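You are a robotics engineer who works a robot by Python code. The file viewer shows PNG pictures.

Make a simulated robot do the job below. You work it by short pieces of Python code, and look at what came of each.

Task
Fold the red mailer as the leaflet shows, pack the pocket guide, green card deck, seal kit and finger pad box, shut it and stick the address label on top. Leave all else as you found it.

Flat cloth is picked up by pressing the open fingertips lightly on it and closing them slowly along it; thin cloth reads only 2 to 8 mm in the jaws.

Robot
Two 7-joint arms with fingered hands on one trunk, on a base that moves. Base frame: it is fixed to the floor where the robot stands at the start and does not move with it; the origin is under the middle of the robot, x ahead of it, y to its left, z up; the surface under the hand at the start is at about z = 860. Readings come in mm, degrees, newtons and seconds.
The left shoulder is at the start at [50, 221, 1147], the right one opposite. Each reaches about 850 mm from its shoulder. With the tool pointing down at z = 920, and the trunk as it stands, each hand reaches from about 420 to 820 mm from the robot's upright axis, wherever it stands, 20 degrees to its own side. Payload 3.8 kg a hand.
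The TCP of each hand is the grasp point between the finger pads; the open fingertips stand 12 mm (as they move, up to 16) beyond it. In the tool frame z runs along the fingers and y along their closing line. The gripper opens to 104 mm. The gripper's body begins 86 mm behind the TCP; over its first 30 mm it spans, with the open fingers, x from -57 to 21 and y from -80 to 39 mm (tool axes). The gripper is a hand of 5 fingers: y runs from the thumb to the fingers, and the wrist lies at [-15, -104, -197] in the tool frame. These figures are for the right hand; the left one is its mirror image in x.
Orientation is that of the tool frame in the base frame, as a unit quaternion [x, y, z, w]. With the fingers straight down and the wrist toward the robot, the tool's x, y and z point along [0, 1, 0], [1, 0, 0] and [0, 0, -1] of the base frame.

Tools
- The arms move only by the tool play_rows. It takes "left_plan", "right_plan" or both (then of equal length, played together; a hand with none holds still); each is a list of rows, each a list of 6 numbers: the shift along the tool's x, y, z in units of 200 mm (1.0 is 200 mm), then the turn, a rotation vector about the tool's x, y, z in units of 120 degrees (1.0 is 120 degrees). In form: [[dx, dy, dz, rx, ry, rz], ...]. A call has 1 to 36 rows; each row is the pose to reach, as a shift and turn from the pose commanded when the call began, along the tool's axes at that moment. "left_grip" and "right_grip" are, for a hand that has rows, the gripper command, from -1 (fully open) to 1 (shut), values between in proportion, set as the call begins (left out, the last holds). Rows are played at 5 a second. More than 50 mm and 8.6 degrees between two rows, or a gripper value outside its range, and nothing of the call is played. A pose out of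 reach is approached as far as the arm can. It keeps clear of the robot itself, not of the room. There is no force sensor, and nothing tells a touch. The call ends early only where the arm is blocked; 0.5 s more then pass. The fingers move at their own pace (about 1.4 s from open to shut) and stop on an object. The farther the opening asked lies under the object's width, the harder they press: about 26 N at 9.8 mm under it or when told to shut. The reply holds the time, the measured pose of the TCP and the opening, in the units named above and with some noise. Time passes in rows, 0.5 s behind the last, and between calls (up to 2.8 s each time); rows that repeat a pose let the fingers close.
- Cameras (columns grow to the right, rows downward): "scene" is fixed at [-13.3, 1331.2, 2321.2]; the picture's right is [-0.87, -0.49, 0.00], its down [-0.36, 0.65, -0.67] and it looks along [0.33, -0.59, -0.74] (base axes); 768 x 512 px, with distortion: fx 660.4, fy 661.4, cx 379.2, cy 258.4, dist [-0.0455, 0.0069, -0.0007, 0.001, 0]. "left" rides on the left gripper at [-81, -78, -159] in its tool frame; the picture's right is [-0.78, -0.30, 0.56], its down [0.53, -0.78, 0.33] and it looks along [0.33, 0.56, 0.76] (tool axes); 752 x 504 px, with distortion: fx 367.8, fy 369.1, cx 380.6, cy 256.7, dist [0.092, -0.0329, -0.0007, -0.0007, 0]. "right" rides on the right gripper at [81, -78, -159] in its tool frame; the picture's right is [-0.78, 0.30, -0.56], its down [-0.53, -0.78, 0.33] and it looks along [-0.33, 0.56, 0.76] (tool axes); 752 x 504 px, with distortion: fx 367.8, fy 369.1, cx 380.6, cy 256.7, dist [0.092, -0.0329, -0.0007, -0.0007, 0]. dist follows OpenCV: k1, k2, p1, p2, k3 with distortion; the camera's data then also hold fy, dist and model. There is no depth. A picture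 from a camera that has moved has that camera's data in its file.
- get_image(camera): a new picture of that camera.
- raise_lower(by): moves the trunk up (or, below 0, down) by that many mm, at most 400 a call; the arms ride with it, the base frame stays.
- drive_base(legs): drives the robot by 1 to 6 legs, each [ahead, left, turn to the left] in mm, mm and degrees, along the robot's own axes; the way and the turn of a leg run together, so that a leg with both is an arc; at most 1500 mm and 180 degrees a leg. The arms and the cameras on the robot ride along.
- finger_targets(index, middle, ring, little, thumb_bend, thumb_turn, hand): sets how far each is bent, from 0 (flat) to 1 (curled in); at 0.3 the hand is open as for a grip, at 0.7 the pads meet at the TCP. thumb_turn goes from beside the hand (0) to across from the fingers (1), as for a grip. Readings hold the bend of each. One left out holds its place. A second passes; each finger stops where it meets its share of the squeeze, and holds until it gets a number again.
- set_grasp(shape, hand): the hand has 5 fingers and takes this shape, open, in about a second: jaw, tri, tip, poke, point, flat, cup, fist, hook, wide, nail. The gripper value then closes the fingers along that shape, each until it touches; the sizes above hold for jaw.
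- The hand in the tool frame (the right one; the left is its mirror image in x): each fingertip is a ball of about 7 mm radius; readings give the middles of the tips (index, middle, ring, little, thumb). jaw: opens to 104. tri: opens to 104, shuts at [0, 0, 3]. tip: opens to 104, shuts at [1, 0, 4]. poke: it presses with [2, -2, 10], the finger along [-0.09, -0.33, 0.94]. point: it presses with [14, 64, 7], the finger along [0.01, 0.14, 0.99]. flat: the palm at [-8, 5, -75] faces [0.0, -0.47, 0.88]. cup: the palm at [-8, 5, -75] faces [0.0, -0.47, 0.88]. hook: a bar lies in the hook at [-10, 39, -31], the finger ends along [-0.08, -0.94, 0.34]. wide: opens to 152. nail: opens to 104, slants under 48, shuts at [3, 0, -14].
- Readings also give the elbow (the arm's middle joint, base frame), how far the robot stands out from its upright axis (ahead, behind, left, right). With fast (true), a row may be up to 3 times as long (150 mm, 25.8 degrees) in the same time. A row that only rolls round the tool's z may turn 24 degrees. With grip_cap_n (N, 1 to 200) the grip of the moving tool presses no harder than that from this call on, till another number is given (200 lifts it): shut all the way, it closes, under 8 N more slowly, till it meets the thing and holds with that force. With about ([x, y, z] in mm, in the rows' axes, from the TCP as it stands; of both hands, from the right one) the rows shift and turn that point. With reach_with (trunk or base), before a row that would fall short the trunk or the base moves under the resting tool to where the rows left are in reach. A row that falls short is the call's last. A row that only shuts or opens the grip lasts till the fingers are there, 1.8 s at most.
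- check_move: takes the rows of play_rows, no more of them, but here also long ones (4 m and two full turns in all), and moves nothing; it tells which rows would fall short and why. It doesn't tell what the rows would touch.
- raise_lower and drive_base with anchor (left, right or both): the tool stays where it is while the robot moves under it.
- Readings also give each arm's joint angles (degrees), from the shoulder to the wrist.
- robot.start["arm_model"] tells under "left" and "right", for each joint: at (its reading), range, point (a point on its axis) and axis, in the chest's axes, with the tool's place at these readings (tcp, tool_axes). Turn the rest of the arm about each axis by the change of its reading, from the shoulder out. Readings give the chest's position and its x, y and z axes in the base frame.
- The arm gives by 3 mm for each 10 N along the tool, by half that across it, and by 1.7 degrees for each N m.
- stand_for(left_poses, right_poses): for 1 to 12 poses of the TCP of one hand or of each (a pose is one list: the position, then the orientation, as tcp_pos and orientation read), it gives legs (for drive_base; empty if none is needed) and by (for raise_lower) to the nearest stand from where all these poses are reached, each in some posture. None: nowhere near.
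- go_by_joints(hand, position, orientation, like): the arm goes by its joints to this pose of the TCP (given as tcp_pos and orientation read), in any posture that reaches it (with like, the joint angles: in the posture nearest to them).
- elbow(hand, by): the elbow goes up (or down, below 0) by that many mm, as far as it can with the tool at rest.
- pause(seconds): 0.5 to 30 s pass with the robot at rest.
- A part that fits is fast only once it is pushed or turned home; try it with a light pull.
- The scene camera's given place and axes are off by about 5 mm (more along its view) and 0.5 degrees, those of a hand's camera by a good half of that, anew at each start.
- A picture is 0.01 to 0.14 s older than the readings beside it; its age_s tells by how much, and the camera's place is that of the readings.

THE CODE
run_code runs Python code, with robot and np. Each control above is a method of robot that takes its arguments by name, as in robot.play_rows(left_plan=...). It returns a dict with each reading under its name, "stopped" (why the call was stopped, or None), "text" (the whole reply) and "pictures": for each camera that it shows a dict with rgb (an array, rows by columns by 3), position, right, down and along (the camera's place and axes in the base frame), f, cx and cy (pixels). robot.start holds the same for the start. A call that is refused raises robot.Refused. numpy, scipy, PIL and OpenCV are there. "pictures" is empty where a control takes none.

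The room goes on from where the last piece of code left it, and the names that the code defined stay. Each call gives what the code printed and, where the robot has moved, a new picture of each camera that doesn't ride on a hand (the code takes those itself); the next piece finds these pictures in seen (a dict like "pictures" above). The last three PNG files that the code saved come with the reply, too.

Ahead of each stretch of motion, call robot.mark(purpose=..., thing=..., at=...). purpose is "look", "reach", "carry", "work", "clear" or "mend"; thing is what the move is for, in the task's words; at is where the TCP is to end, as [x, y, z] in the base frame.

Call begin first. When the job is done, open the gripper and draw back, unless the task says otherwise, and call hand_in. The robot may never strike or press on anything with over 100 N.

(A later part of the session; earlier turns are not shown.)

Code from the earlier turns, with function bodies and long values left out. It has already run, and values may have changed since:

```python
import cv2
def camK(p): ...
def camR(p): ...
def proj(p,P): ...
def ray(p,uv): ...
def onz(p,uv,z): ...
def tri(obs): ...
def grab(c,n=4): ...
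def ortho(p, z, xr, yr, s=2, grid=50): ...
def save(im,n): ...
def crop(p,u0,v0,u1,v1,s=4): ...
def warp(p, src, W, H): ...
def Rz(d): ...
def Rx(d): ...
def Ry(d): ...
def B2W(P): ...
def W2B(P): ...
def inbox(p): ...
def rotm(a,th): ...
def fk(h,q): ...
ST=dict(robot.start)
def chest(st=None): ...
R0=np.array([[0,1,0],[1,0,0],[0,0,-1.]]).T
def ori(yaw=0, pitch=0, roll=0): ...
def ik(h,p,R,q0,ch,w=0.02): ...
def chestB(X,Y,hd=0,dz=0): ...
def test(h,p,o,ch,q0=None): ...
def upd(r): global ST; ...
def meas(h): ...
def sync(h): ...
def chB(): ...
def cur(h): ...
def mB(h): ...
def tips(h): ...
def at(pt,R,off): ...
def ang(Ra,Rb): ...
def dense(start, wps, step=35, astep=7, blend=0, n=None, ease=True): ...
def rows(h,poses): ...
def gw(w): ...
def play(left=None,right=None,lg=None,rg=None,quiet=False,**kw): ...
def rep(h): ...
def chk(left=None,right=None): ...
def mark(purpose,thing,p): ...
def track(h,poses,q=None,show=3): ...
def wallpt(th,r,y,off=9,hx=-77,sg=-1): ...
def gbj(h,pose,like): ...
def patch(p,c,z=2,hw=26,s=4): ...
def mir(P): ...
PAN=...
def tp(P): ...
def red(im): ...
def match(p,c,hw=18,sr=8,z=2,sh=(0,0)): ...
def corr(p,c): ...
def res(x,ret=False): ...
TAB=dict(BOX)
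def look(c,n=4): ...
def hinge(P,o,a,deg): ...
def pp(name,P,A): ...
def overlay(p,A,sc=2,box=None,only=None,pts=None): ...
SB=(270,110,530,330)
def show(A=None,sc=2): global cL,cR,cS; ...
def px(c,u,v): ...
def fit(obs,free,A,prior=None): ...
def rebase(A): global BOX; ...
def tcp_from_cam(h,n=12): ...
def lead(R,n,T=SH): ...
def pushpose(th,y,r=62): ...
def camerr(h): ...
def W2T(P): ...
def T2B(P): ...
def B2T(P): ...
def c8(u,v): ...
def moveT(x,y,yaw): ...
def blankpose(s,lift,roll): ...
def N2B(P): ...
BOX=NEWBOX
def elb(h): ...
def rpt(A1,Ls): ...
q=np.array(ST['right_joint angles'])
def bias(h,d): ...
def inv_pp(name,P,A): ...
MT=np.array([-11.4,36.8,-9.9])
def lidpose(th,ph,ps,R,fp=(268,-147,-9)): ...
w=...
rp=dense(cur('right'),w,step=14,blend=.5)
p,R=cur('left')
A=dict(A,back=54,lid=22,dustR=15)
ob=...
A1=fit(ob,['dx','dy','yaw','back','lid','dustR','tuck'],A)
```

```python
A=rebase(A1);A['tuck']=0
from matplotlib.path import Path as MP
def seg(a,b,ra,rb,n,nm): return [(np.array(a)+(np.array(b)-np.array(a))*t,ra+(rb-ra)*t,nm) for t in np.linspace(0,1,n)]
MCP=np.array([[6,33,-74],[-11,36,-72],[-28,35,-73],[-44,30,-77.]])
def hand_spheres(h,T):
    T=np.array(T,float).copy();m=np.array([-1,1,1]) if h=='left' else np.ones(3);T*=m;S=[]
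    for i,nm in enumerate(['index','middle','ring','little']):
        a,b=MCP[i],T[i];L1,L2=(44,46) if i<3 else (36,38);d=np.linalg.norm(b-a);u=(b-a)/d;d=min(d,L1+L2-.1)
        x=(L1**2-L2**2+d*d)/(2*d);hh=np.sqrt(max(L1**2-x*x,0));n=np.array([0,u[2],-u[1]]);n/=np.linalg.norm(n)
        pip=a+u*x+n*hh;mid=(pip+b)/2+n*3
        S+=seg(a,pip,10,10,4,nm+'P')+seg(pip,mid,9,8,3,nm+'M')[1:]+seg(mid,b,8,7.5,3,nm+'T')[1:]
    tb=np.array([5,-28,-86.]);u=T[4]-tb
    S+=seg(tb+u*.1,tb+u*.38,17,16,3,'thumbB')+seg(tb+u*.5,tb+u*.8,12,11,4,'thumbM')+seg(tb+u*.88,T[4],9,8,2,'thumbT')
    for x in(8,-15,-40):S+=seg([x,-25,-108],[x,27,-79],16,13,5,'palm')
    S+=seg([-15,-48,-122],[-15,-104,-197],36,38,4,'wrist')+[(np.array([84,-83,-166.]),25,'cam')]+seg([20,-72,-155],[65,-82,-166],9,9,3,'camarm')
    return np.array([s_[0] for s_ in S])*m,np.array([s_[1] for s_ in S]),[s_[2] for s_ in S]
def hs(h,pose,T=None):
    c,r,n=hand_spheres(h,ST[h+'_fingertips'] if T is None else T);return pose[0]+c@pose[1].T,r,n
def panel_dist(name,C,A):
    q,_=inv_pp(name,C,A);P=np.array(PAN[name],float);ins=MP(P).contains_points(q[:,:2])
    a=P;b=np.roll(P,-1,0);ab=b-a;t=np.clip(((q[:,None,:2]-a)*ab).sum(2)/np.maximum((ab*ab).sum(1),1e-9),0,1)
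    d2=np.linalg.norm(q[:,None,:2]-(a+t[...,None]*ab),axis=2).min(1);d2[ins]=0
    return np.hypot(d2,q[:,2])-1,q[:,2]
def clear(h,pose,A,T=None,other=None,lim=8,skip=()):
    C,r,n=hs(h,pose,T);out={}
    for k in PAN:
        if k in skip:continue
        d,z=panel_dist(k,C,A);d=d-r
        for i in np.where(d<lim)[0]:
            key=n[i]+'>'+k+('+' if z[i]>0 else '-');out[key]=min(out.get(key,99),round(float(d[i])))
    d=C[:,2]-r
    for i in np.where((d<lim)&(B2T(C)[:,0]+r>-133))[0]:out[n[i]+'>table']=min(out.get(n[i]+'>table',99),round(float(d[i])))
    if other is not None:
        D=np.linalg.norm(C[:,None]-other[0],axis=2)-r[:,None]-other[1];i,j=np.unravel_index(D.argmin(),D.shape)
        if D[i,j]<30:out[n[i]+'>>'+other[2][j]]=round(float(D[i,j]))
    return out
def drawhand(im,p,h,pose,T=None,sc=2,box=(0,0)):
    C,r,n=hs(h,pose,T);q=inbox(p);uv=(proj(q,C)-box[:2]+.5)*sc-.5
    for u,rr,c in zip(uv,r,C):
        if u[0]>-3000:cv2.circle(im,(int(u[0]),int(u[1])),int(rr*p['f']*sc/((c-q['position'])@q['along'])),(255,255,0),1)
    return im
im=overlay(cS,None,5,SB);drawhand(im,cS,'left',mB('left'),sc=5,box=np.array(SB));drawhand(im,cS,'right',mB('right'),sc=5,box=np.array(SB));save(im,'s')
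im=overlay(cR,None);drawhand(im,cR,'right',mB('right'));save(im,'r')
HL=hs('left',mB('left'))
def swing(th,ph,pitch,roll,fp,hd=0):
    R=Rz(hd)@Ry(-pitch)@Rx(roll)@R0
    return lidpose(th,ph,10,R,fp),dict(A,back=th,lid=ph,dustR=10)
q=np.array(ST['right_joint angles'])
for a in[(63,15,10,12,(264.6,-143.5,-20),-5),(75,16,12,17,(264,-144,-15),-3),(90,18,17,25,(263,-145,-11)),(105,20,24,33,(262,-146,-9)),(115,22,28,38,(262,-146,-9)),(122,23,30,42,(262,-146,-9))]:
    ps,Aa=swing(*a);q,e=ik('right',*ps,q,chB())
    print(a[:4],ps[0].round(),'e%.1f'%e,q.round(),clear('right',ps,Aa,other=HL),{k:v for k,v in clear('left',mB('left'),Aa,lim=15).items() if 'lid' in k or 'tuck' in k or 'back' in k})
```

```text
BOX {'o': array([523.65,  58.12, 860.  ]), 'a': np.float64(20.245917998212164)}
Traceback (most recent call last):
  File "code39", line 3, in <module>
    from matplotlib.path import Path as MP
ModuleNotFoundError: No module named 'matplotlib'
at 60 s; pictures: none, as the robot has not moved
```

```python
def seg(a,b,ra,rb,n,nm): return [(np.array(a)+(np.array(b)-np.array(a))*t,ra+(rb-ra)*t,nm) for t in np.linspace(0,1,n)]
MCP=np.array([[6,33,-74],[-11,36,-72],[-28,35,-73],[-44,30,-77.]])
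def hand_spheres(h,T):
    T=np.array(T,float).copy();m=np.array([-1,1,1]) if h=='left' else np.ones(3);T*=m;S=[]
    for i,nm in enumerate(['index','middle','ring','little']):
        a,b=MCP[i],T[i];L1,L2=(44,46) if i<3 else (36,38);d=np.linalg.norm(b-a);u=(b-a)/d;d=min(d,L1+L2-.1)
        x=(L1**2-L2**2+d*d)/(2*d);hh=np.sqrt(max(L1**2-x*x,0));n=np.array([0,u[2],-u[1]]);n/=np.linalg.norm(n)
        pip=a+u*x+n*hh;mid=(pip+b)/2+n*3
        S+=seg(a,pip,10,10,4,nm+'P')+seg(pip,mid,9,8,3,nm+'M')[1:]+seg(mid,b,8,7.5,3,nm+'T')[1:]
    tb=np.array([5,-28,-86.]);u=T[4]-tb
    S+=seg(tb+u*.1,tb+u*.38,17,16,3,'thumbB')+seg(tb+u*.5,tb+u*.8,12,11,4,'thumbM')+seg(tb+u*.88,T[4],9,8,2,'thumbT')
    for x in(8,-15,-40):S+=seg([x,-25,-108],[x,27,-79],16,13,5,'palm')
    S+=seg([-15,-48,-122],[-15,-104,-197],36,38,4,'wrist')+[(np.array([84,-83,-166.]),25,'cam')]+seg([20,-72,-155],[65,-82,-166],9,9,3,'camarm')
    return np.array([s_[0] for s_ in S])*m,np.array([s_[1] for s_ in S]),[s_[2] for s_ in S]
def hs(h,pose,T=None):
    c,r,n=hand_spheres(h,ST[h+'_fingertips'] if T is None else T);return pose[0]+c@pose[1].T,r,n
def panel_dist(name,C,A):
    q,_=inv_pp(name,C,A);P=np.array(PAN[name],np.float32)
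    d2=np.array([max(0,-cv2.pointPolygonTest(P,(float(a),float(b)),True)) for a,b in q[:,:2]])
    return np.hypot(d2,q[:,2])-1,q[:,2]
def clear(h,pose,A,T=None,other=None,lim=8,skip=()):
    C,r,n=hs(h,pose,T);out={}
    for k in PAN:
        if k in skip:continue
        d,z=panel_dist(k,C,A);d=d-r
        for i in np.where(d<lim)[0]:
            key=n[i]+'>'+k+('+' if z[i]>0 else '-');out[key]=min(out.get(key,99),round(float(d[i])))
    d=C[:,2]-r
    for i in np.where((d<lim)&(B2T(C)[:,0]+r>-133))[0]:out[n[i]+'>table']=min(out.get(n[i]+'>table',99),round(float(d[i])))
    if other is not None:
        D=np.linalg.norm(C[:,None]-other[0],axis=2)-r[:,None]-other[1];i,j=np.unravel_index(D.argmin(),D.shape)
        if D[i,j]<30:out[n[i]+'>>'+other[2][j]]=round(float(D[i,j]))
    return out
def drawhand(im,p,h,pose,T=None,sc=2,box=np.zeros(2)):
    C,r,n=hs(h,pose,T);q=inbox(p);uv=(proj(q,C)-box[:2]+.5)*sc-.5
    for u,rr,c in zip(uv,r,C):
        if u[0]>-3000:cv2.circle(im,(int(u[0]),int(u[1])),int(rr*p['f']*sc/((c-q['position'])@q['along'])),(255,255,0),1)
    return im
im=overlay(cS,None,5,SB);drawhand(im,cS,'left',mB('left'),sc=5,box=np.array(SB));drawhand(im,cS,'right',mB('right'),sc=5,box=np.array(SB));save(im,'s')
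im=overlay(cL,None);drawhand(im,cL,'left',mB('left'));save(im,'l')
HL=hs('left',mB('left'))
def swing(th,ph,pitch,roll,fp,hd=0):
    R=Rz(hd)@Ry(-pitch)@Rx(roll)@R0
    return lidpose(th,ph,10,R,fp),dict(A,back=th,lid=ph,dustR=10)
q=np.array(ST['right_joint angles'])
for a in[(63,15,10,12,(264.6,-143.5,-20),-5),(75,16,12,17,(264,-144,-15),-3),(90,18,17,25,(263,-145,-11)),(105,20,24,33,(262,-146,-9)),(115,22,28,38,(262,-146,-9)),(122,23,30,42,(262,-146,-9))]:
    ps,Aa=swing(*a);q,e=ik('right',*ps,q,chB())
    print(a[:4],ps[0].round(),'e%.1f'%e,q.round(),clear('right',ps,Aa,other=HL),{k:v for k,v in clear('left',mB('left'),Aa,lim=15).items() if 'lid' in k or 'tuck' in k or 'back' in k})
```

```text
(63, 15, 10, 12) [ 115. -130.  161.] e0.0 [ 123.   42. -113.  100.   68.  -47.   72.] {'indexT>dustR-': 2, 'ringT>dustR-': 7, 'littleT>dustR-': 1} {}
(75, 16, 12, 17) [  70. -131.  171.] e0.0 [ 124.   52. -113.  112.   65.  -44.   75.] {'indexT>dustR-': -2, 'middleT>dustR-': 7, 'ringT>dustR-': 3, 'littleT>dustR-': 2} {}
(90, 18, 17, 25) [  14. -132.  168.] e0.0 [ 122.   67. -113.  126.   56.  -35.   78.] {'indexT>dustR-': -4, 'middleT>dustR-': 3, 'ringT>dustR-': 0, 'littleT>dustR-': 4} {}
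(105, 20, 24, 33) [ -35. -132.  148.] e0.0 [ 114.   81. -113.  137.   33.  -25.   90.] {'indexT>dustR-': -2, 'middleT>dustR-': 1, 'ringT>dustR-': -3, 'littleT>dustR-': 5} {}
(115, 22, 28, 38) [ -64. -132.  128.] e0.0 [ 106.   88. -116.  141.    5.  -16.  110.] {'indexT>dustR-': 1, 'middleT>dustR-': 0, 'ringT>dustR-': -4, 'littleT>dustR+': 5, 'thumbT>>cam': 15} {}
(122, 23, 30, 42) [ -82. -132.  111.] e0.1 [ 105.   91. -122.  141.  -32.  -12.  141.] {'indexT>dustR-': 3, 'middleT>dustR-': 0, 'ringT>dustR-': -5, 'littleT>dustR-': 8, 'littleT>dustR+': 4, 'thumbT>>cam': 6} {'littleP>lid+': 13, 'palm>lid+': 13, 'wrist>lid+': 11, 'wrist>tuck+': -4, 'cam>tuck+': 10}
at 60 s; pictures: s.png, l.png
```

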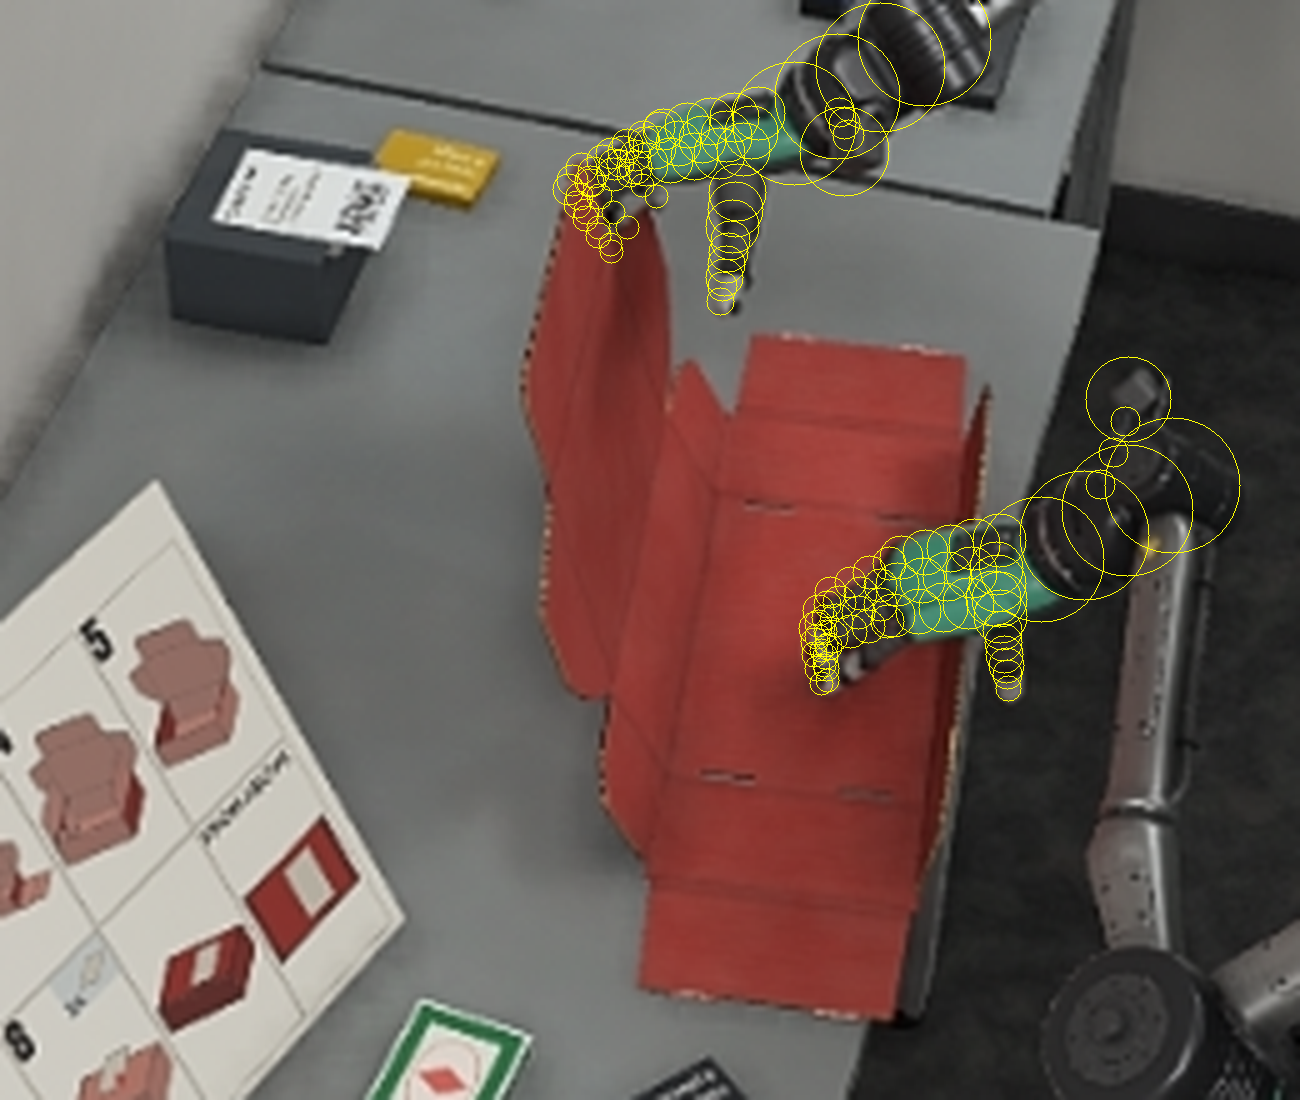

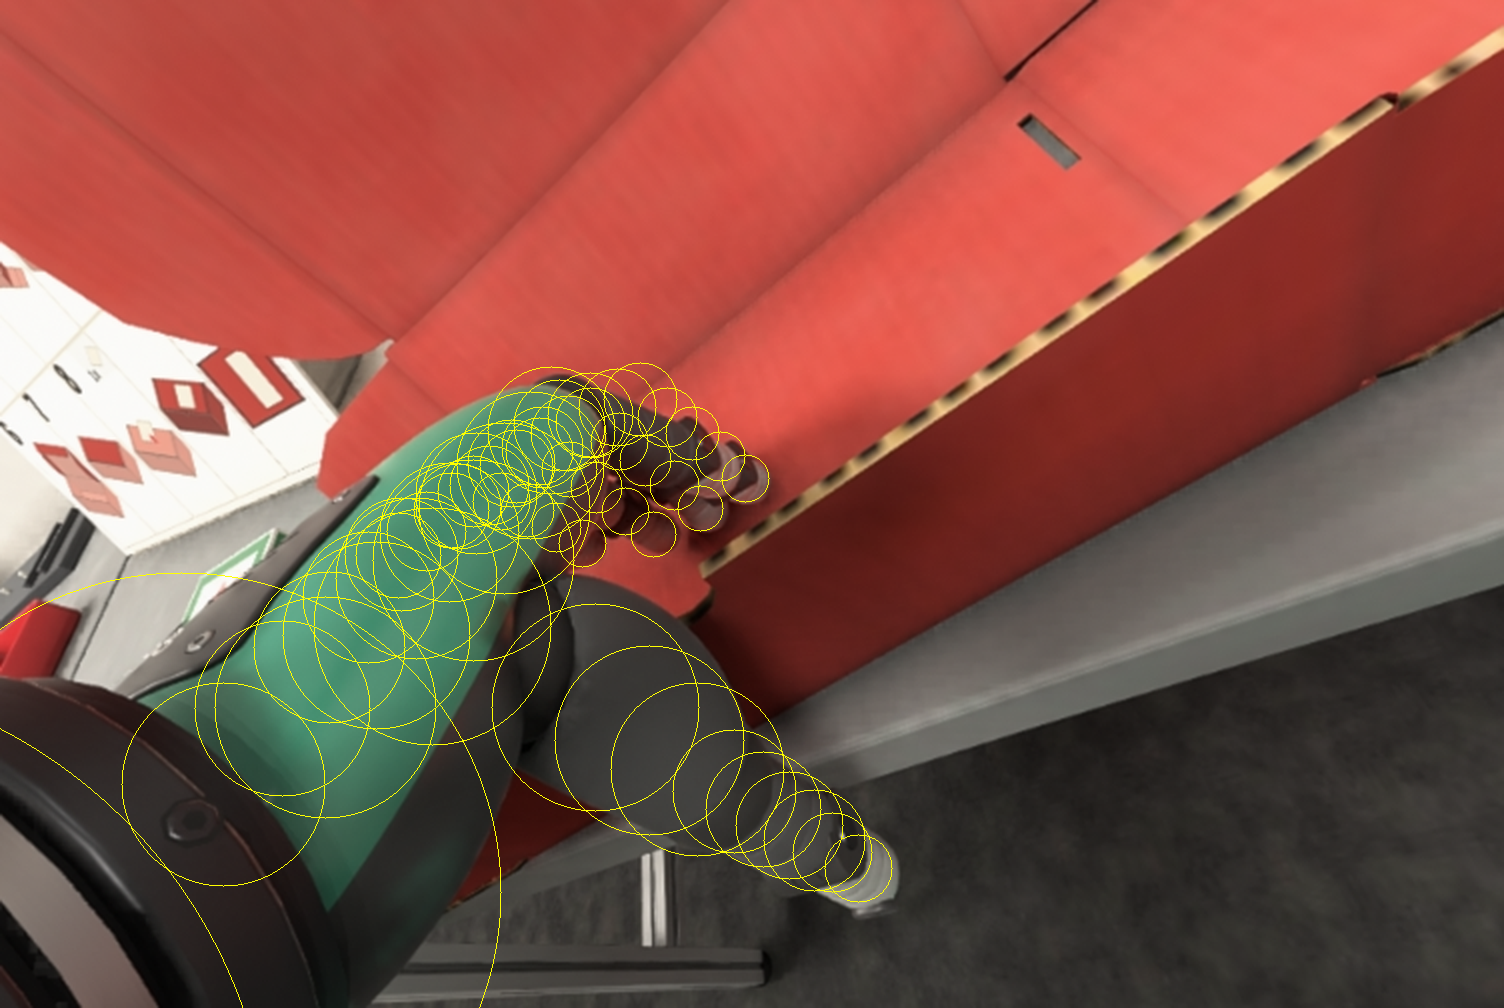

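```python
import inspect
_src_hs=hand_spheres
def hand_spheres(h,T):
    T=np.array(T,float).copy();m=np.array([-1,1,1]) if h=='left' else np.ones(3);T*=m;S=[]
    for i,nm in enumerate(['index','middle','ring','little']):
        a,b=MCP[i],T[i];L1,L2=(41,43) if i<3 else (33,35);d=np.linalg.norm(b-a);u=(b-a)/d;d=min(d,L1+L2-.1)
        x=(L1**2-L2**2+d*d)/(2*d);hh=np.sqrt(max(L1**2-x*x,0));n=np.array([0,u[2],-u[1]]);n/=np.linalg.norm(n)
        pip=a+u*x+n*hh;mid=(pip+b)/2+n*3
        S+=seg(a,pip,10,10,4,nm+'P')+seg(pip,mid,9,8,3,nm+'M')[1:]+seg(mid,b,8,7.5,3,nm+'T')[1:]
    tb=np.array([3,-26,-86.]);u=T[4]-tb
    S+=seg(tb+u*.1,tb+u*.38,17,16,3,'thumbB')+seg(tb+u*.5,tb+u*.8,12,11,4,'thumbM')+seg(tb+u*.88,T[4],9,8,2,'thumbT')
    for x in(8,-15,-40):S+=seg([x,-25,-108],[x,27,-79],16,13,5,'palm')
    S+=seg([-15,-48,-122],[-15,-104,-197],34,38,4,'wrist')+[(np.array([84,-83,-166.]),22,'cam')]+seg([20,-72,-155],[65,-82,-166],9,9,3,'camarm')
    return np.array([s_[0] for s_ in S])*m,np.array([s_[1] for s_ in S]),[s_[2] for s_ in S]
HL=hs('left',mB('left'))
SW=[(75,16,10,17,(264,-144,-16),-3),(90,18,13,27,(263,-145,-13)),(105,20,17,38,(262,-147,-11)),(115,22,19,46,(262,-148,-11)),(122,23,20,52,(262,-148,-11))]
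q=np.array(ST['right_joint angles'])
for a in SW:
    ps,Aa=swing(*a);q,e=ik('right',*ps,q,chB())
    print(a[:4],ps[0].round(),'e%.1f'%e,q.round(),clear('right',ps,Aa,other=HL),{k:v for k,v in clear('left',mB('left'),Aa,lim=15).items() if 'lid' in k or 'tuck' in k or 'back' in k})
    print('     ',inv_pp('dustR',ps[0]+np.array(ST['right_fingertips'])@ps[1].T,Aa)[0][:4].round().tolist())
```

```text
(75, 16, 10, 17) [  71. -131.  172.] e0.0 [ 125.   51. -113.  110.   69.  -45.   72.] {'indexT>dustR-': 0, 'middleT>dustR-': 8, 'ringT>dustR-': 4, 'littleT>dustR-': 2} {}
      [[275.0, -128.0, -8.0], [264.0, -144.0, -16.0], [263.0, -162.0, -13.0], [271.0, -187.0, -4.0]]
(90, 18, 13, 27) [  15. -132.  171.] e0.0 [ 124.   66. -113.  123.   67.  -35.   72.] {'indexT>dustR-': 0, 'middleT>dustR-': 5, 'ringT>dustR-': 2, 'littleT>dustR-': 5} {}
      [[278.0, -131.0, -8.0], [263.0, -145.0, -13.0], [260.0, -163.0, -10.0], [266.0, -189.0, -5.0]]
(105, 20, 17, 38) [ -36. -133.  154.] e0.0 [ 119.   81. -116.  133.   59.  -22.   74.] {'indexT>dustR-': 2, 'middleT>dustR-': 3, 'ringT>dustR-': -2, 'littleT>dustR-': 6} {}
      [[280.0, -136.0, -11.0], [262.0, -147.0, -11.0], [257.0, -164.0, -7.0], [261.0, -191.0, -2.0]]
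(115, 22, 19, 46) [ -66. -134.  136.] e0.0 [ 115.   88. -120.  136.   59.  -10.   69.] {'indexT>dustR-': 6, 'middleT>dustR-': 2, 'ringT>dustR-': -4, 'littleT>dustR+': 6} {}
      [[280.0, -139.0, -15.0], [262.0, -148.0, -11.0], [257.0, -165.0, -5.0], [259.0, -191.0, 1.0]]
(122, 23, 20, 52) [ -85. -135.  121.] e0.5 [ 131.   92. -143.  136.  106.   -2.   18.] {'middleT>dustR-': 2, 'ringT>dustR-': -5, 'littleT>dustR-': 7, 'littleT>dustR+': 6} {'palm>lid+': 13, 'wrist>lid+': 13, 'wrist>tuck+': -3, 'cam>tuck+': 13}
      [[280.0, -140.0, -18.0], [262.0, -148.0, -11.0], [257.0, -164.0, -3.0], [258.0, -190.0, 4.0]]
at 60 s; pictures: none, as the robot has not moved
```

```python
SW=[(69,15.5,10,14,(264,-144,-18),-4),(75,16,10,17,(264,-144,-16),-3),(82,17,11,22,(263,-144,-14)),(90,18,13,27,(263,-145,-12)),(98,19,16,32,(262,-146,-11)),(105,20,19,36,(262,-147,-11)),(111,21,22,40,(262,-147,-11))]
w=[swing(*a)[0] for a in SW]
rp=dense(cur('right'),w,step=14,astep=4,blend=.5)
chk(right=rp)
mark('work','back wall of the red mailer',w[-1][0])
play(right=rp)
print(camerr('left'),camerr('right'))
A=dict(A,back=111,lid=21,dustR=10)
show(A)
```

```text
every row is in reach
right fingertips at the last pose, as now bent (base frame): [[544.0, -82.0, 1030.0], [556.0, -89.0, 1016.0], [559.0, -105.0, 1007.0], [559.0, -131.0, 1002.0], [428.0, -79.0, 1090.0]]
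right t 63.6 tcp [ -55.5 -134.4  142.4] err [-2.4 -1.   1.1] aerr 0.2 w 114.5 q [ 110.   86. -114.  138.   40.  -16.   84.]
   tips [[-31.1, -138.3, 170.9], [-21.4, -149.4, 156.4], [-23.3, -165.5, 147.5], [-33.2, -190.6, 143.5], [-137.1, -95.9, 231.5]]
[-5.8 -1.7  6.2] [-3.8 -2.2  1.3]
at 64 s; pictures: scene, l.png, r.png, s.png
```

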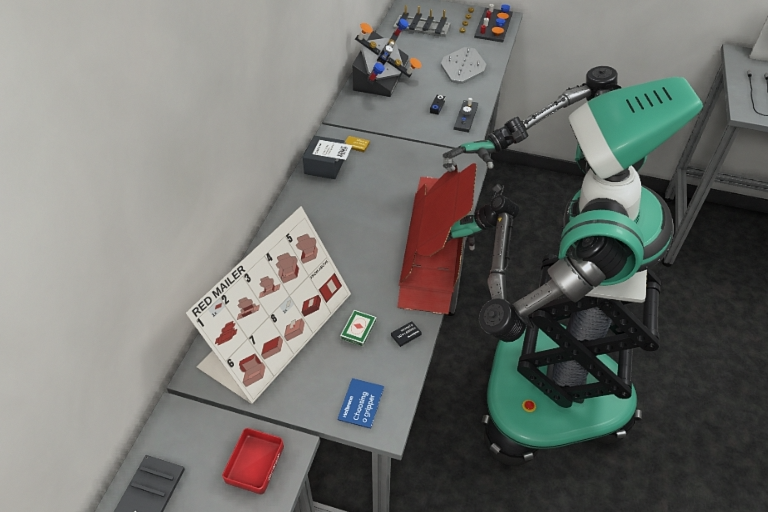

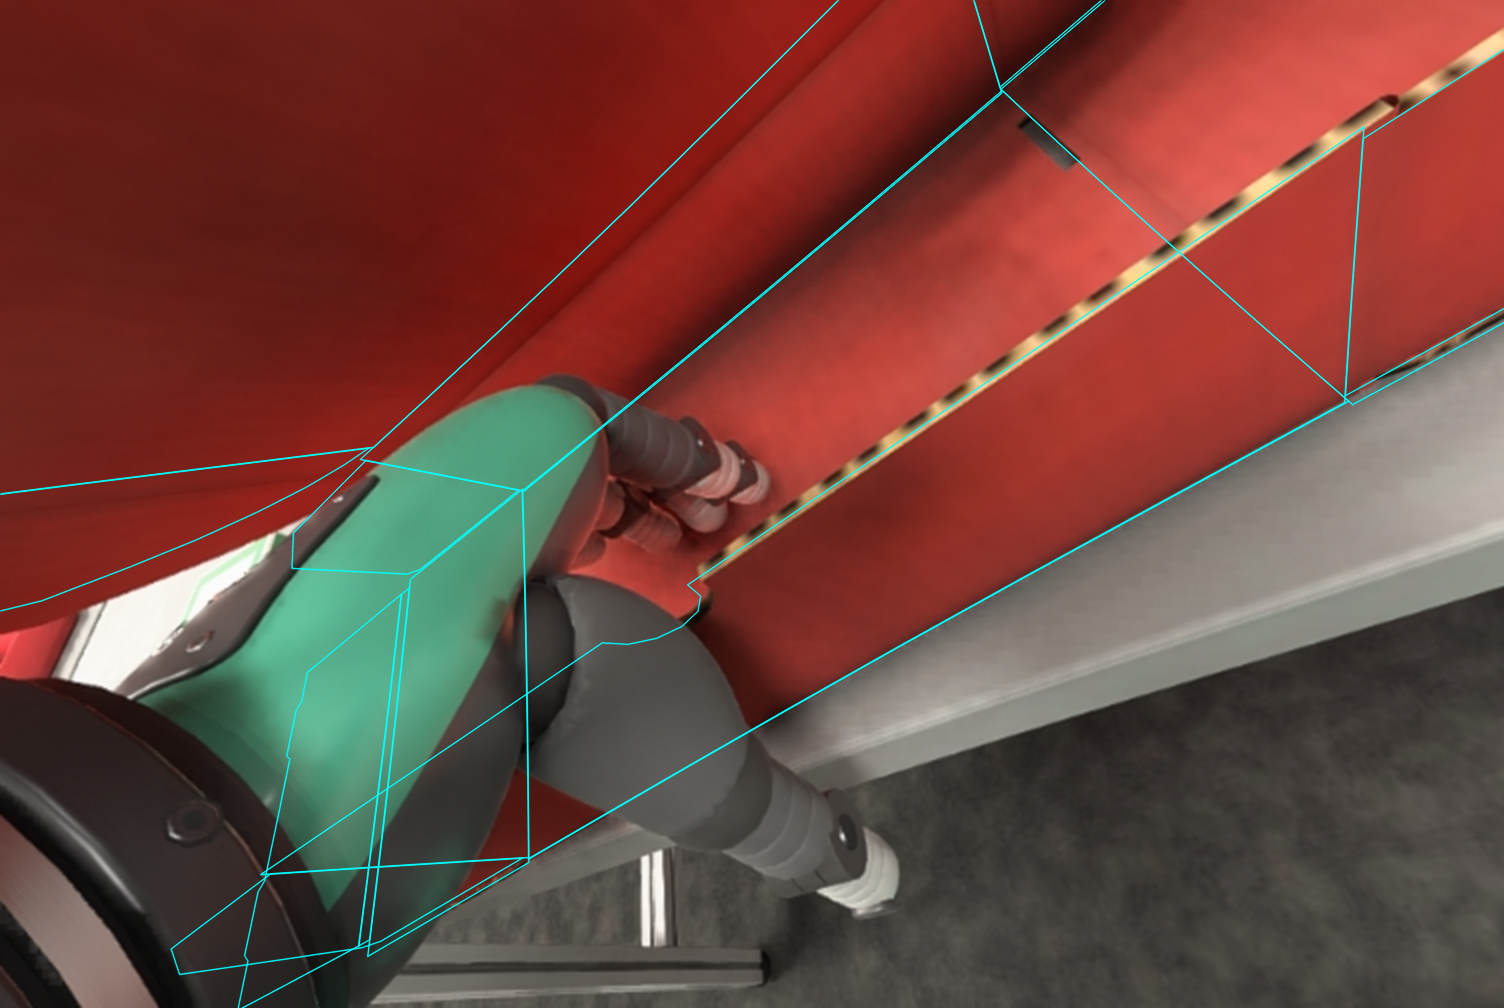

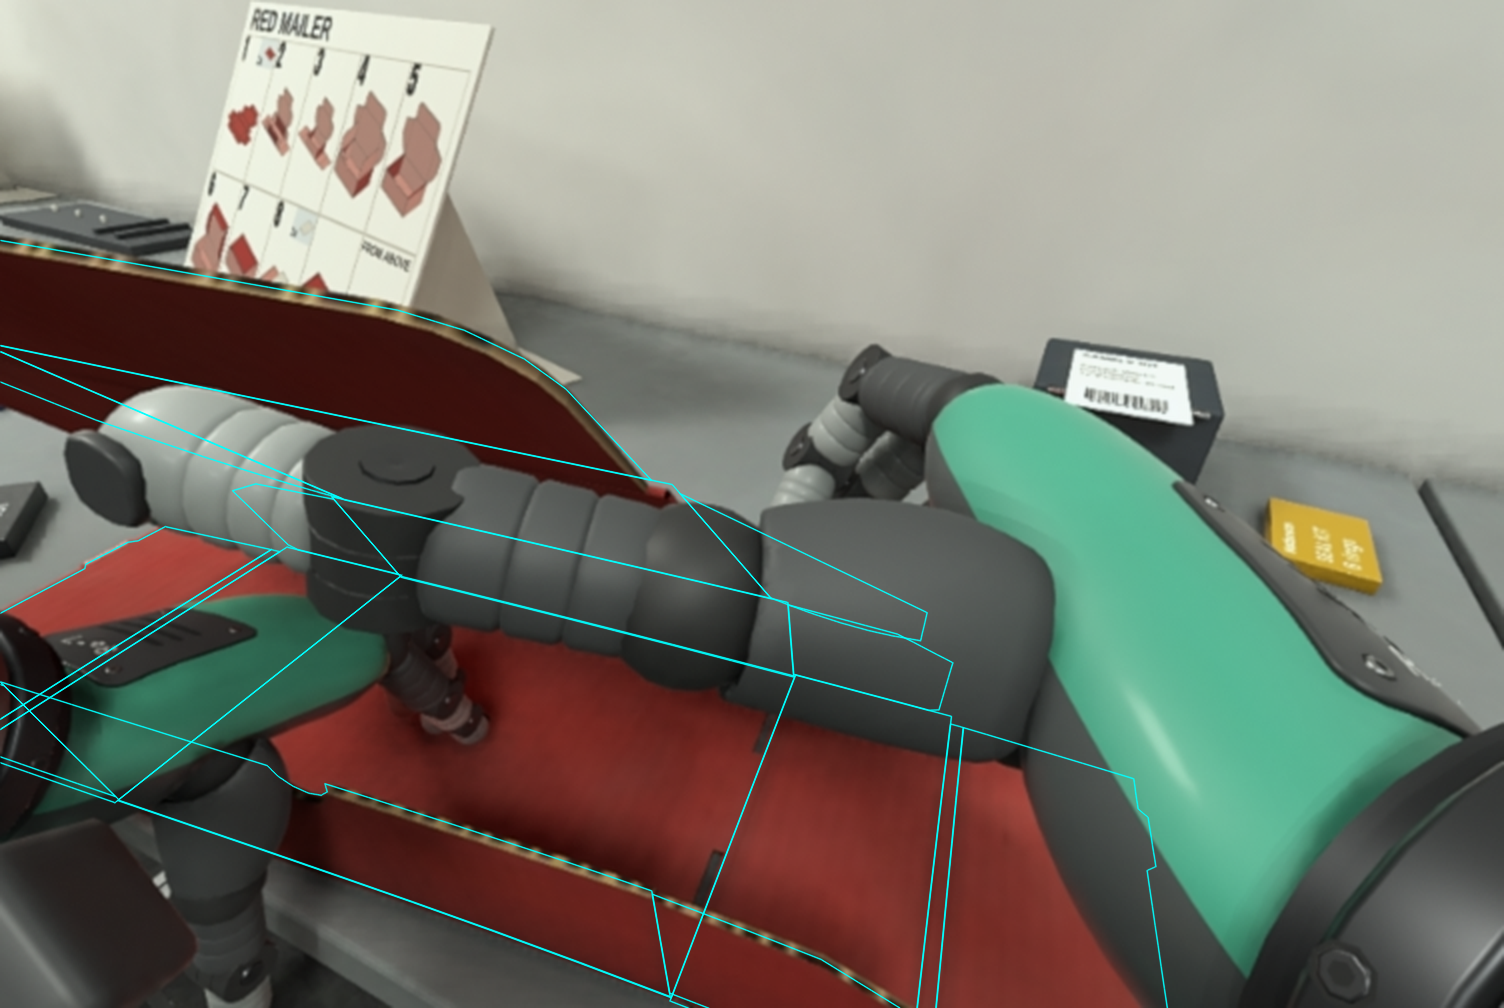

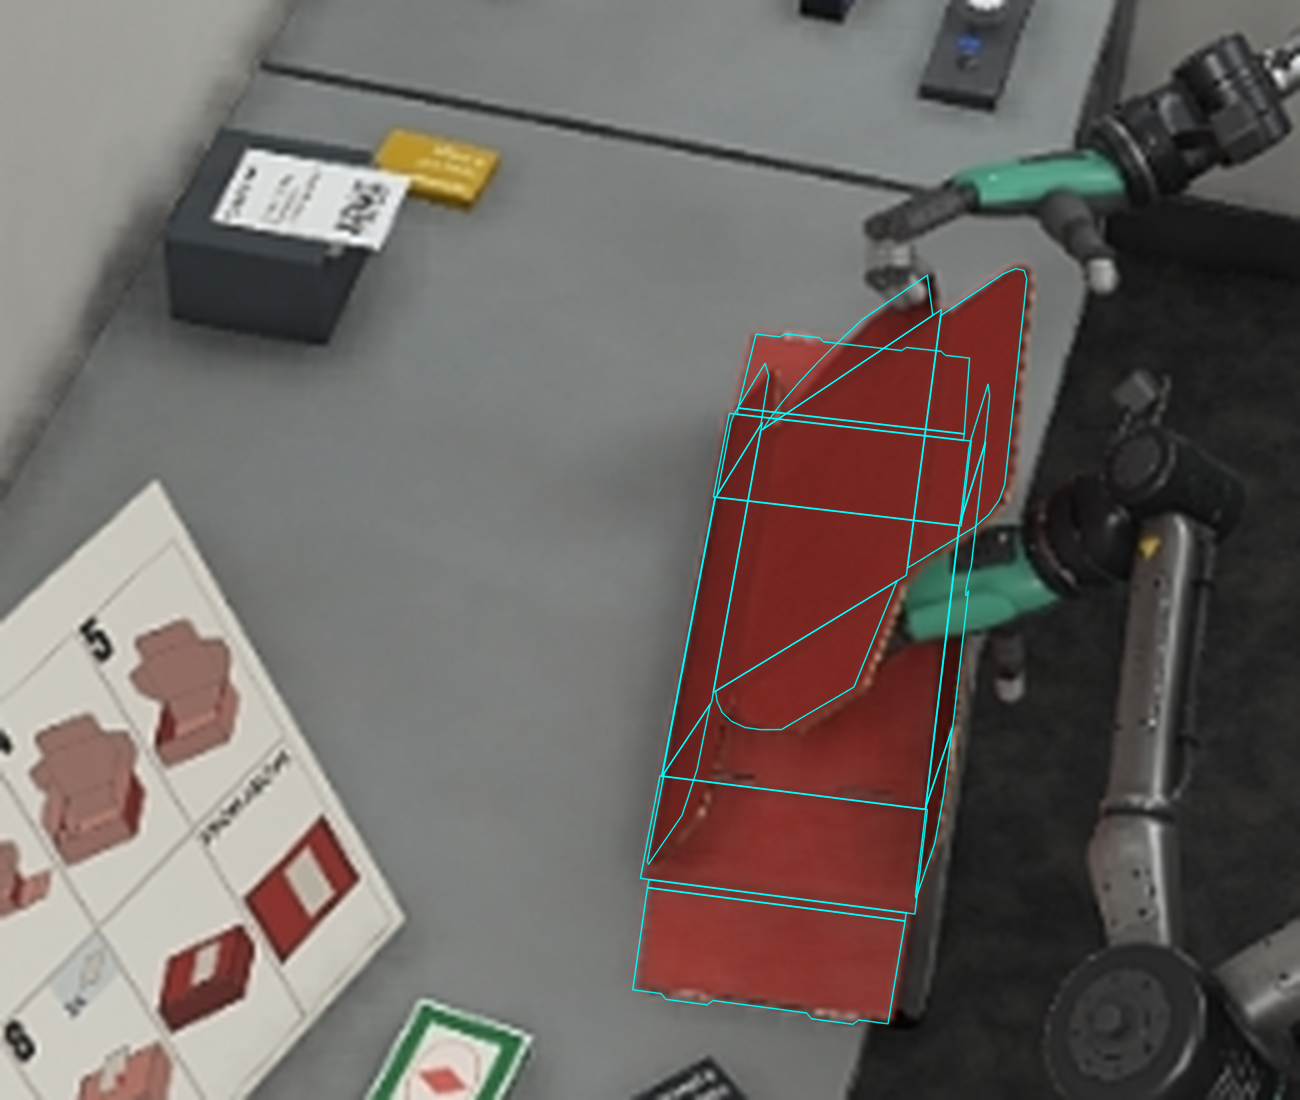

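```python
ob=[('l','base',(40.5,-115),(1049,143)),('l','front',(-77.5,-118),(1368,382)),('r','base',(-40.5,-115),(709,877)),('s','innerL',(71,276.5),(637,987)),('s','innerL',(-71,276.5),(892,1020)),('s','innerR',(71,-276.5),(752,331)),
('l','back',[(151.5,-118),(151.5,118)],(700,178)),('l','back',[(151.5,-118),(151.5,118)],(560,310)),('s','earBL',[(147,166),(149.5,118)],(720,752)),('s','dustL',(273,176.5),(867,688)),('r','lid',(303,-110.5),(668,490)),('r','tuck',[(372,-85),(372,85)],(200,277)),('s','tuck',[(372,-85),(372,85)],(1022,400)),('s','dustL',(218,176.5),(800,732))]
A1=fit(ob,['dx','dy','yaw','back','lid','tuck'],A)
print(clear('left',mB('left'),A1,lim=30))
```

```text
{'dx': -0.5, 'dy': -2.7, 'yaw': 0.8, 'back': 118.5, 'lid': 11.0, 'tuck': 1.7} res [-0.  -0.6 -3.2  2.   1.3  5.9  0.8  0.2  0.9 -0.2 -0.3  0.1 -0.1  0.3 -0.1  0.4 -0.7  6.3  0.7  0.  -0.3 -0.2 -0.4]
{'indexM>base+': 23, 'indexT>base+': 1, 'middleM>base+': 24, 'middleT>base+': 2, 'ringM>base+': 28, 'ringT>base+': 5, 'littleT>base+': 23, 'thumbM>base+': 28, 'thumbT>base+': 29, 'thumbB>front-': -4, 'thumbM>front-': 11, 'thumbT>front-': 26, 'palm>front-': 22, 'palm>front+': 15, 'wrist>front-': 26, 'indexM>table': 24, 'indexT>table': 2, 'middleM>table': 25, 'middleT>table': 3, 'ringM>table': 29, 'ringT>table': 6, 'littleT>table': 24}
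at 64 s; pictures: none, as the robot has not moved
```

```python
A=rebase(A1);A['tuck']=0
HL=hs('left',mB('left'))
p,R=cur('right');piv=np.array([77.5,0,.7])
def rotpose(ps,d,share=.4):
    mt=ps[0]+ps[1]@MT;mt2=hinge(mt,piv,(0,-1,0),d);return at(mt2,Rx(d*.6)@Ry(-d*share)@ps[1],MT)
w=[rotpose((p,R),d) for d in(3,6,7.5)]
print(clear('right',w[-1],dict(A,back=126),other=HL),clear('left',mB('left'),dict(A,back=126),lim=20))
mark('work','back wall of the red mailer',w[-1][0])
play(right=dense(cur('right'),w,step=8))
cL,cR,cS=look('left'),look('right'),look('scene',6)
save(overlay(cL,dict(A,back=126)),'l');save(overlay(cS,dict(A,back=126),5,SB),'s')
```

```text
BOX {'o': array([524.09,  55.41, 860.  ]), 'a': np.float64(21.088524350763194)}
{'indexT>dustR-': 7, 'middleT>dustR-': 5, 'ringT>dustR-': -1, 'littleT>dustR-': 1, 'thumbT>>cam': 30} {'indexT>base+': 1, 'middleT>base+': 2, 'ringT>base+': 5, 'thumbB>front-': -4, 'thumbM>front-': 11, 'palm>front+': 15, 'middleP>lid+': 20, 'ringP>lid+': 19, 'palm>lid+': 19, 'indexT>table': 2, 'middleT>table': 3, 'ringT>table': 6}
right t 64.7 tcp [ -75.2 -130.   127.3] err [-2.1 -1.3  0.6] aerr 0.4 w 114.2 q [ 103.   90. -114.  140.    3.  -11.  116.]
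   tips [[-52.6, -136.5, 156.7], [-42.2, -146.7, 142.0], [-43.9, -162.0, 131.8], [-54.0, -186.5, 125.4], [-160.1, -96.2, 214.3]]
at 65 s; pictures: scene, l.png, s.png
```

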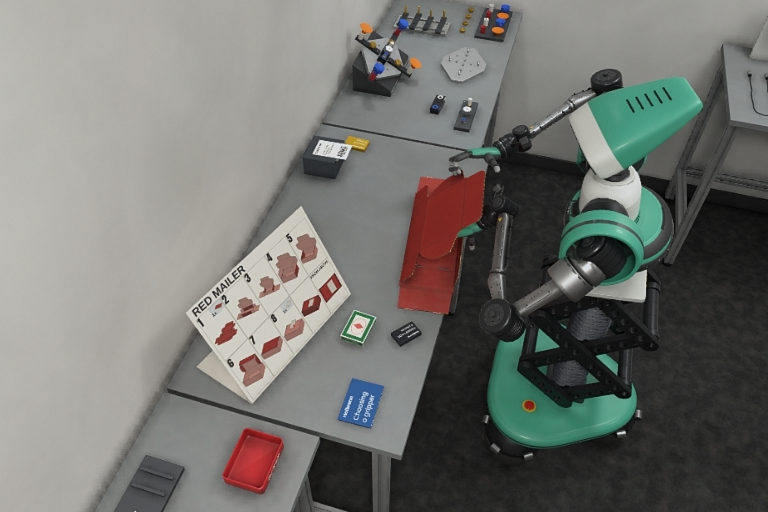

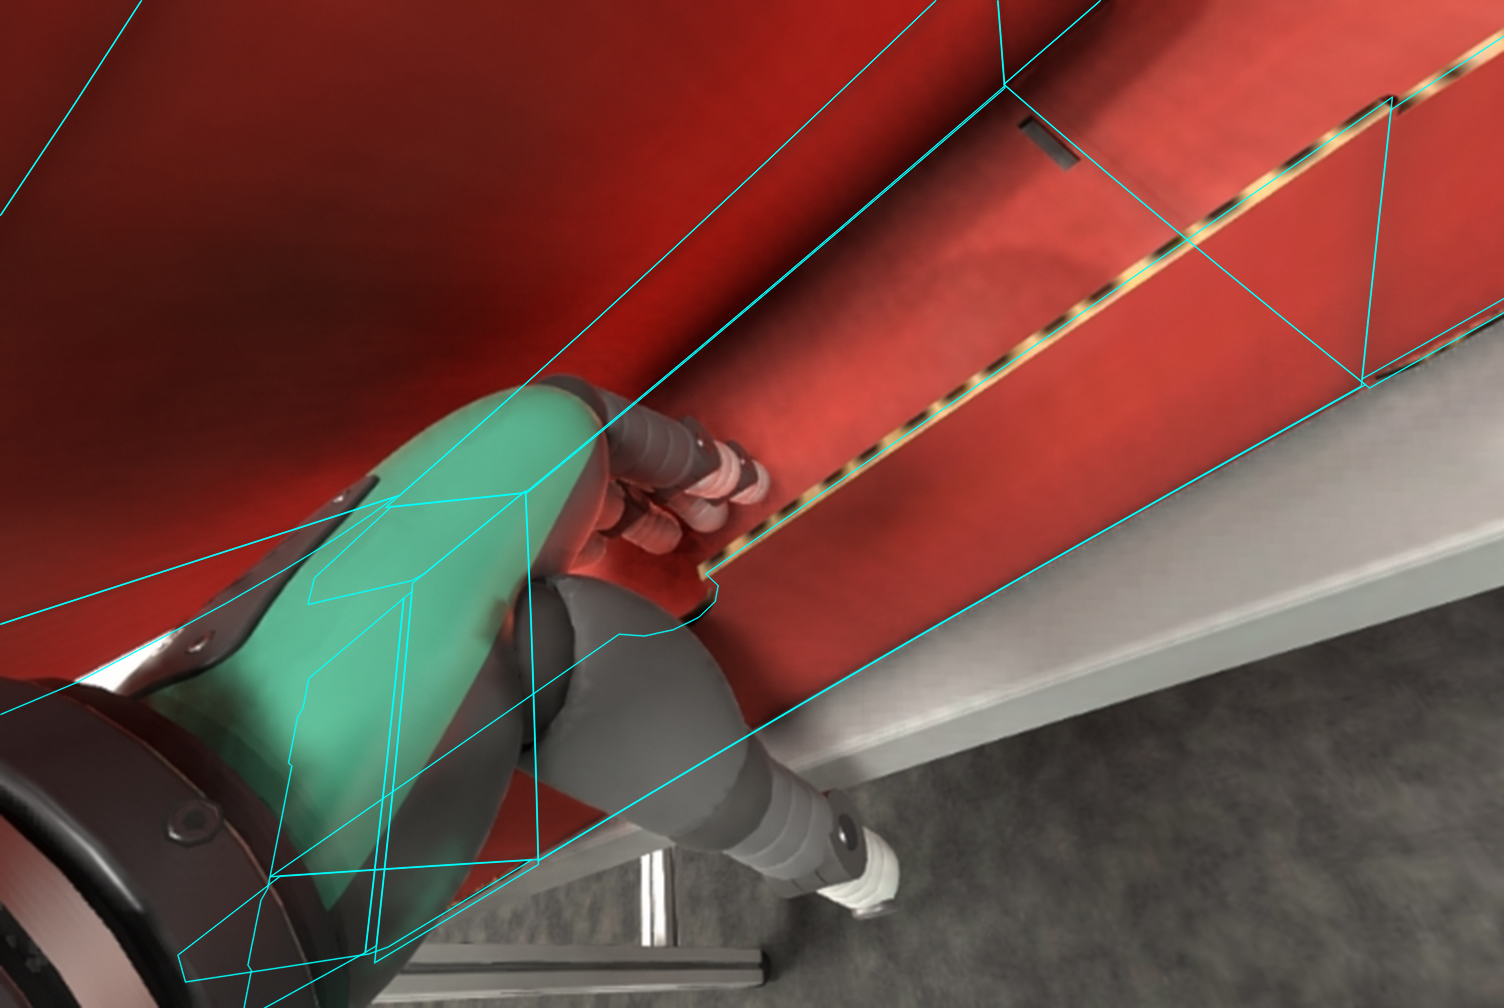

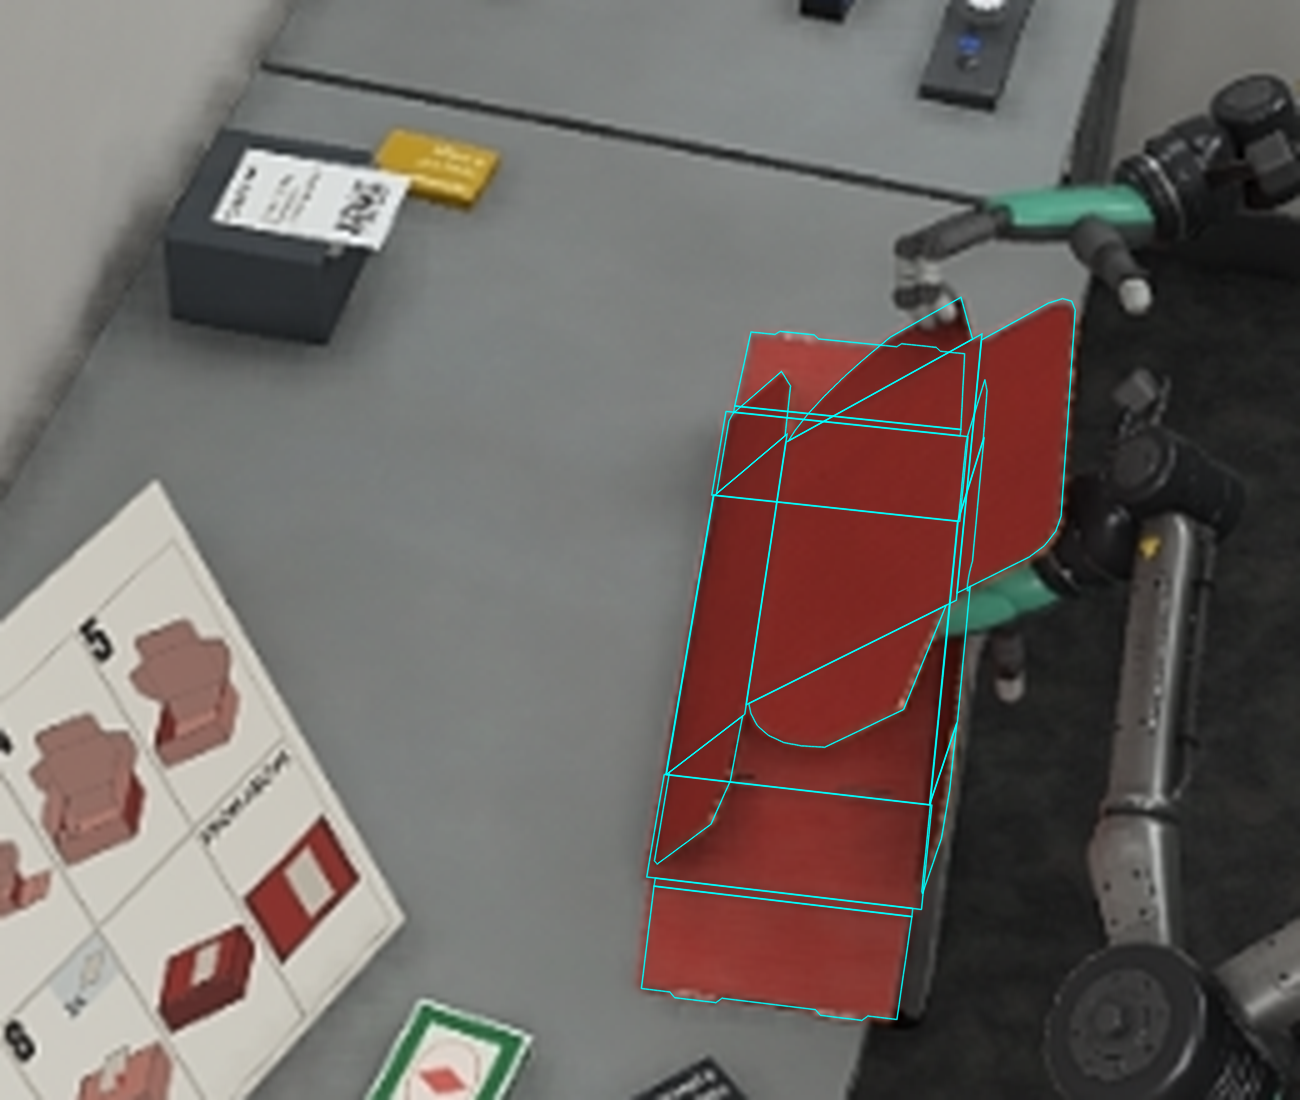

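```python
p,R=cur('right')
w=[rotpose((p,R),d) for d in(-12,-24,-36)]
mt=w[-1][0]+w[-1][1]@MT;print(mt)
w+=[at([88,-190,192],ori(15,5,22),MT),at([105,-250,160],ori(45,12,12),MT),at([105,-265,115],ori(68,20,4),MT)]
rp=dense(cur('right'),w,step=28,astep=7.5,blend=.7)
track('right',rp)
for i,ps in enumerate(rp[5:]):print(i+5,clear('right',ps,dict(A,back=88,lid=0,dustR=0),other=HL),clear('right',ps,dict(A,back=98,lid=0,dustR=0)))
chk(right=rp)
```

```text
[  64.98 -145.49  183.5 ]
0 [ -62. -129.  135.] e0.0 [ 108.   88. -115.  138.   25.  -13.   97.] el [-470. -468.  282.]
3 [  10. -132.  168.] e0.0 [ 124.   67. -114.  123.   69.  -34.   67.] el [-377. -449.  337.]
6 [  49. -186.  181.] e0.0 [ 118.   61. -105.  100.  109.  -45.   19.] el [-345. -436.  337.]
9 [  65. -243.  155.] e0.0 [106.  60. -96.  83. 127. -53. -27.] el [-333. -434.  309.]
12 [  77. -278.  117.] e0.0 [ 95.  54. -88.  64. 140. -66. -63.] el [-304. -418.  279.]
14 [  81. -289.   94.] e0.0 [ 91.  48. -85.  52. 144. -75. -80.] el [-281. -399.  264.]
5 {'indexM>dustR-': 6, 'indexT>dustR+': 0, 'middleM>dustR-': 4, 'middleT>dustR-': -7, 'middleT>dustR+': -3, 'ringT>dustR-': 6, 'ringT>dustR+': 7} {}
6 {'indexT>dustR-': 4, 'indexT>dustR+': -1, 'middleT>dustR-': 6} {}
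7 {'indexT>dustR+': 8} {}
8 {} {}
9 {} {}
10 {} {}
11 {} {}
12 {} {}
13 {} {}
14 {} {}
every row is in reach
right fingertips at the last pose, as now bent (base frame): [[697.0, -160.0, 981.0], [716.0, -155.0, 975.0], [733.0, -162.0, 977.0], [752.0, -177.0, 986.0], [603.0, -245.0, 1005.0]]
at 65 s; pictures: scene
```

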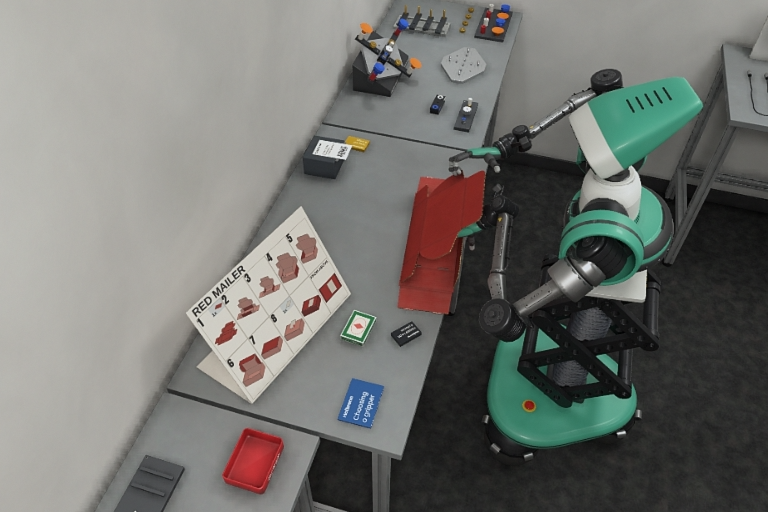

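```python
w=[rotpose((p,R),d) for d in(-12,-24,-36,-48)]
w+=[at([118,-190,190],ori(15,5,16),MT),at([115,-245,160],ori(42,12,10),MT),at([100,-245,110],ori(62,20,4),MT)]
rp=dense(cur('right'),w,step=28,astep=7.5,blend=.7)
for i,ps in enumerate(rp[6:]):print(i+6,clear('right',ps,dict(A,back=86,lid=0,dustR=0),other=HL))
mark('clear','lid of the red mailer',rp[-1][0])
play(right=rp)
upd(robot.set_grasp(shape='point',hand='right'));print(ST['right_fingertips'],ST['right_bend'])
A=dict(A,back=90,lid=0,dustR=0)
show(A)
```

```text
6 {'indexT>dustR-': 4}
7 {}
8 {}
9 {}
10 {}
11 {}
12 {}
13 {}
14 {}
right t 68.8 tcp [  73.4 -269.    87.5] err [-0.5 -2.6 -1.5] aerr 0.3 w 114.6 q [ 89.  54. -85.  67. 141. -63. -72.]
   tips [[80.0, -243.4, 114.2], [99.5, -247.7, 108.6], [110.7, -261.6, 109.8], [121.9, -284.6, 120.1], [-43.6, -276.7, 137.5]]
[[14.5, 64.8, -0.7], [-9.5, -7.4, -51.3], [-25.3, -10.7, -58.3], [-38.2, -10.1, -60.9], [18.1, 33.3, -27.2]] [0.27, 0.97, 0.97, 0.96, 0.97, 0.58]
at 70 s; pictures: scene, l.png, r.png, s.png
```

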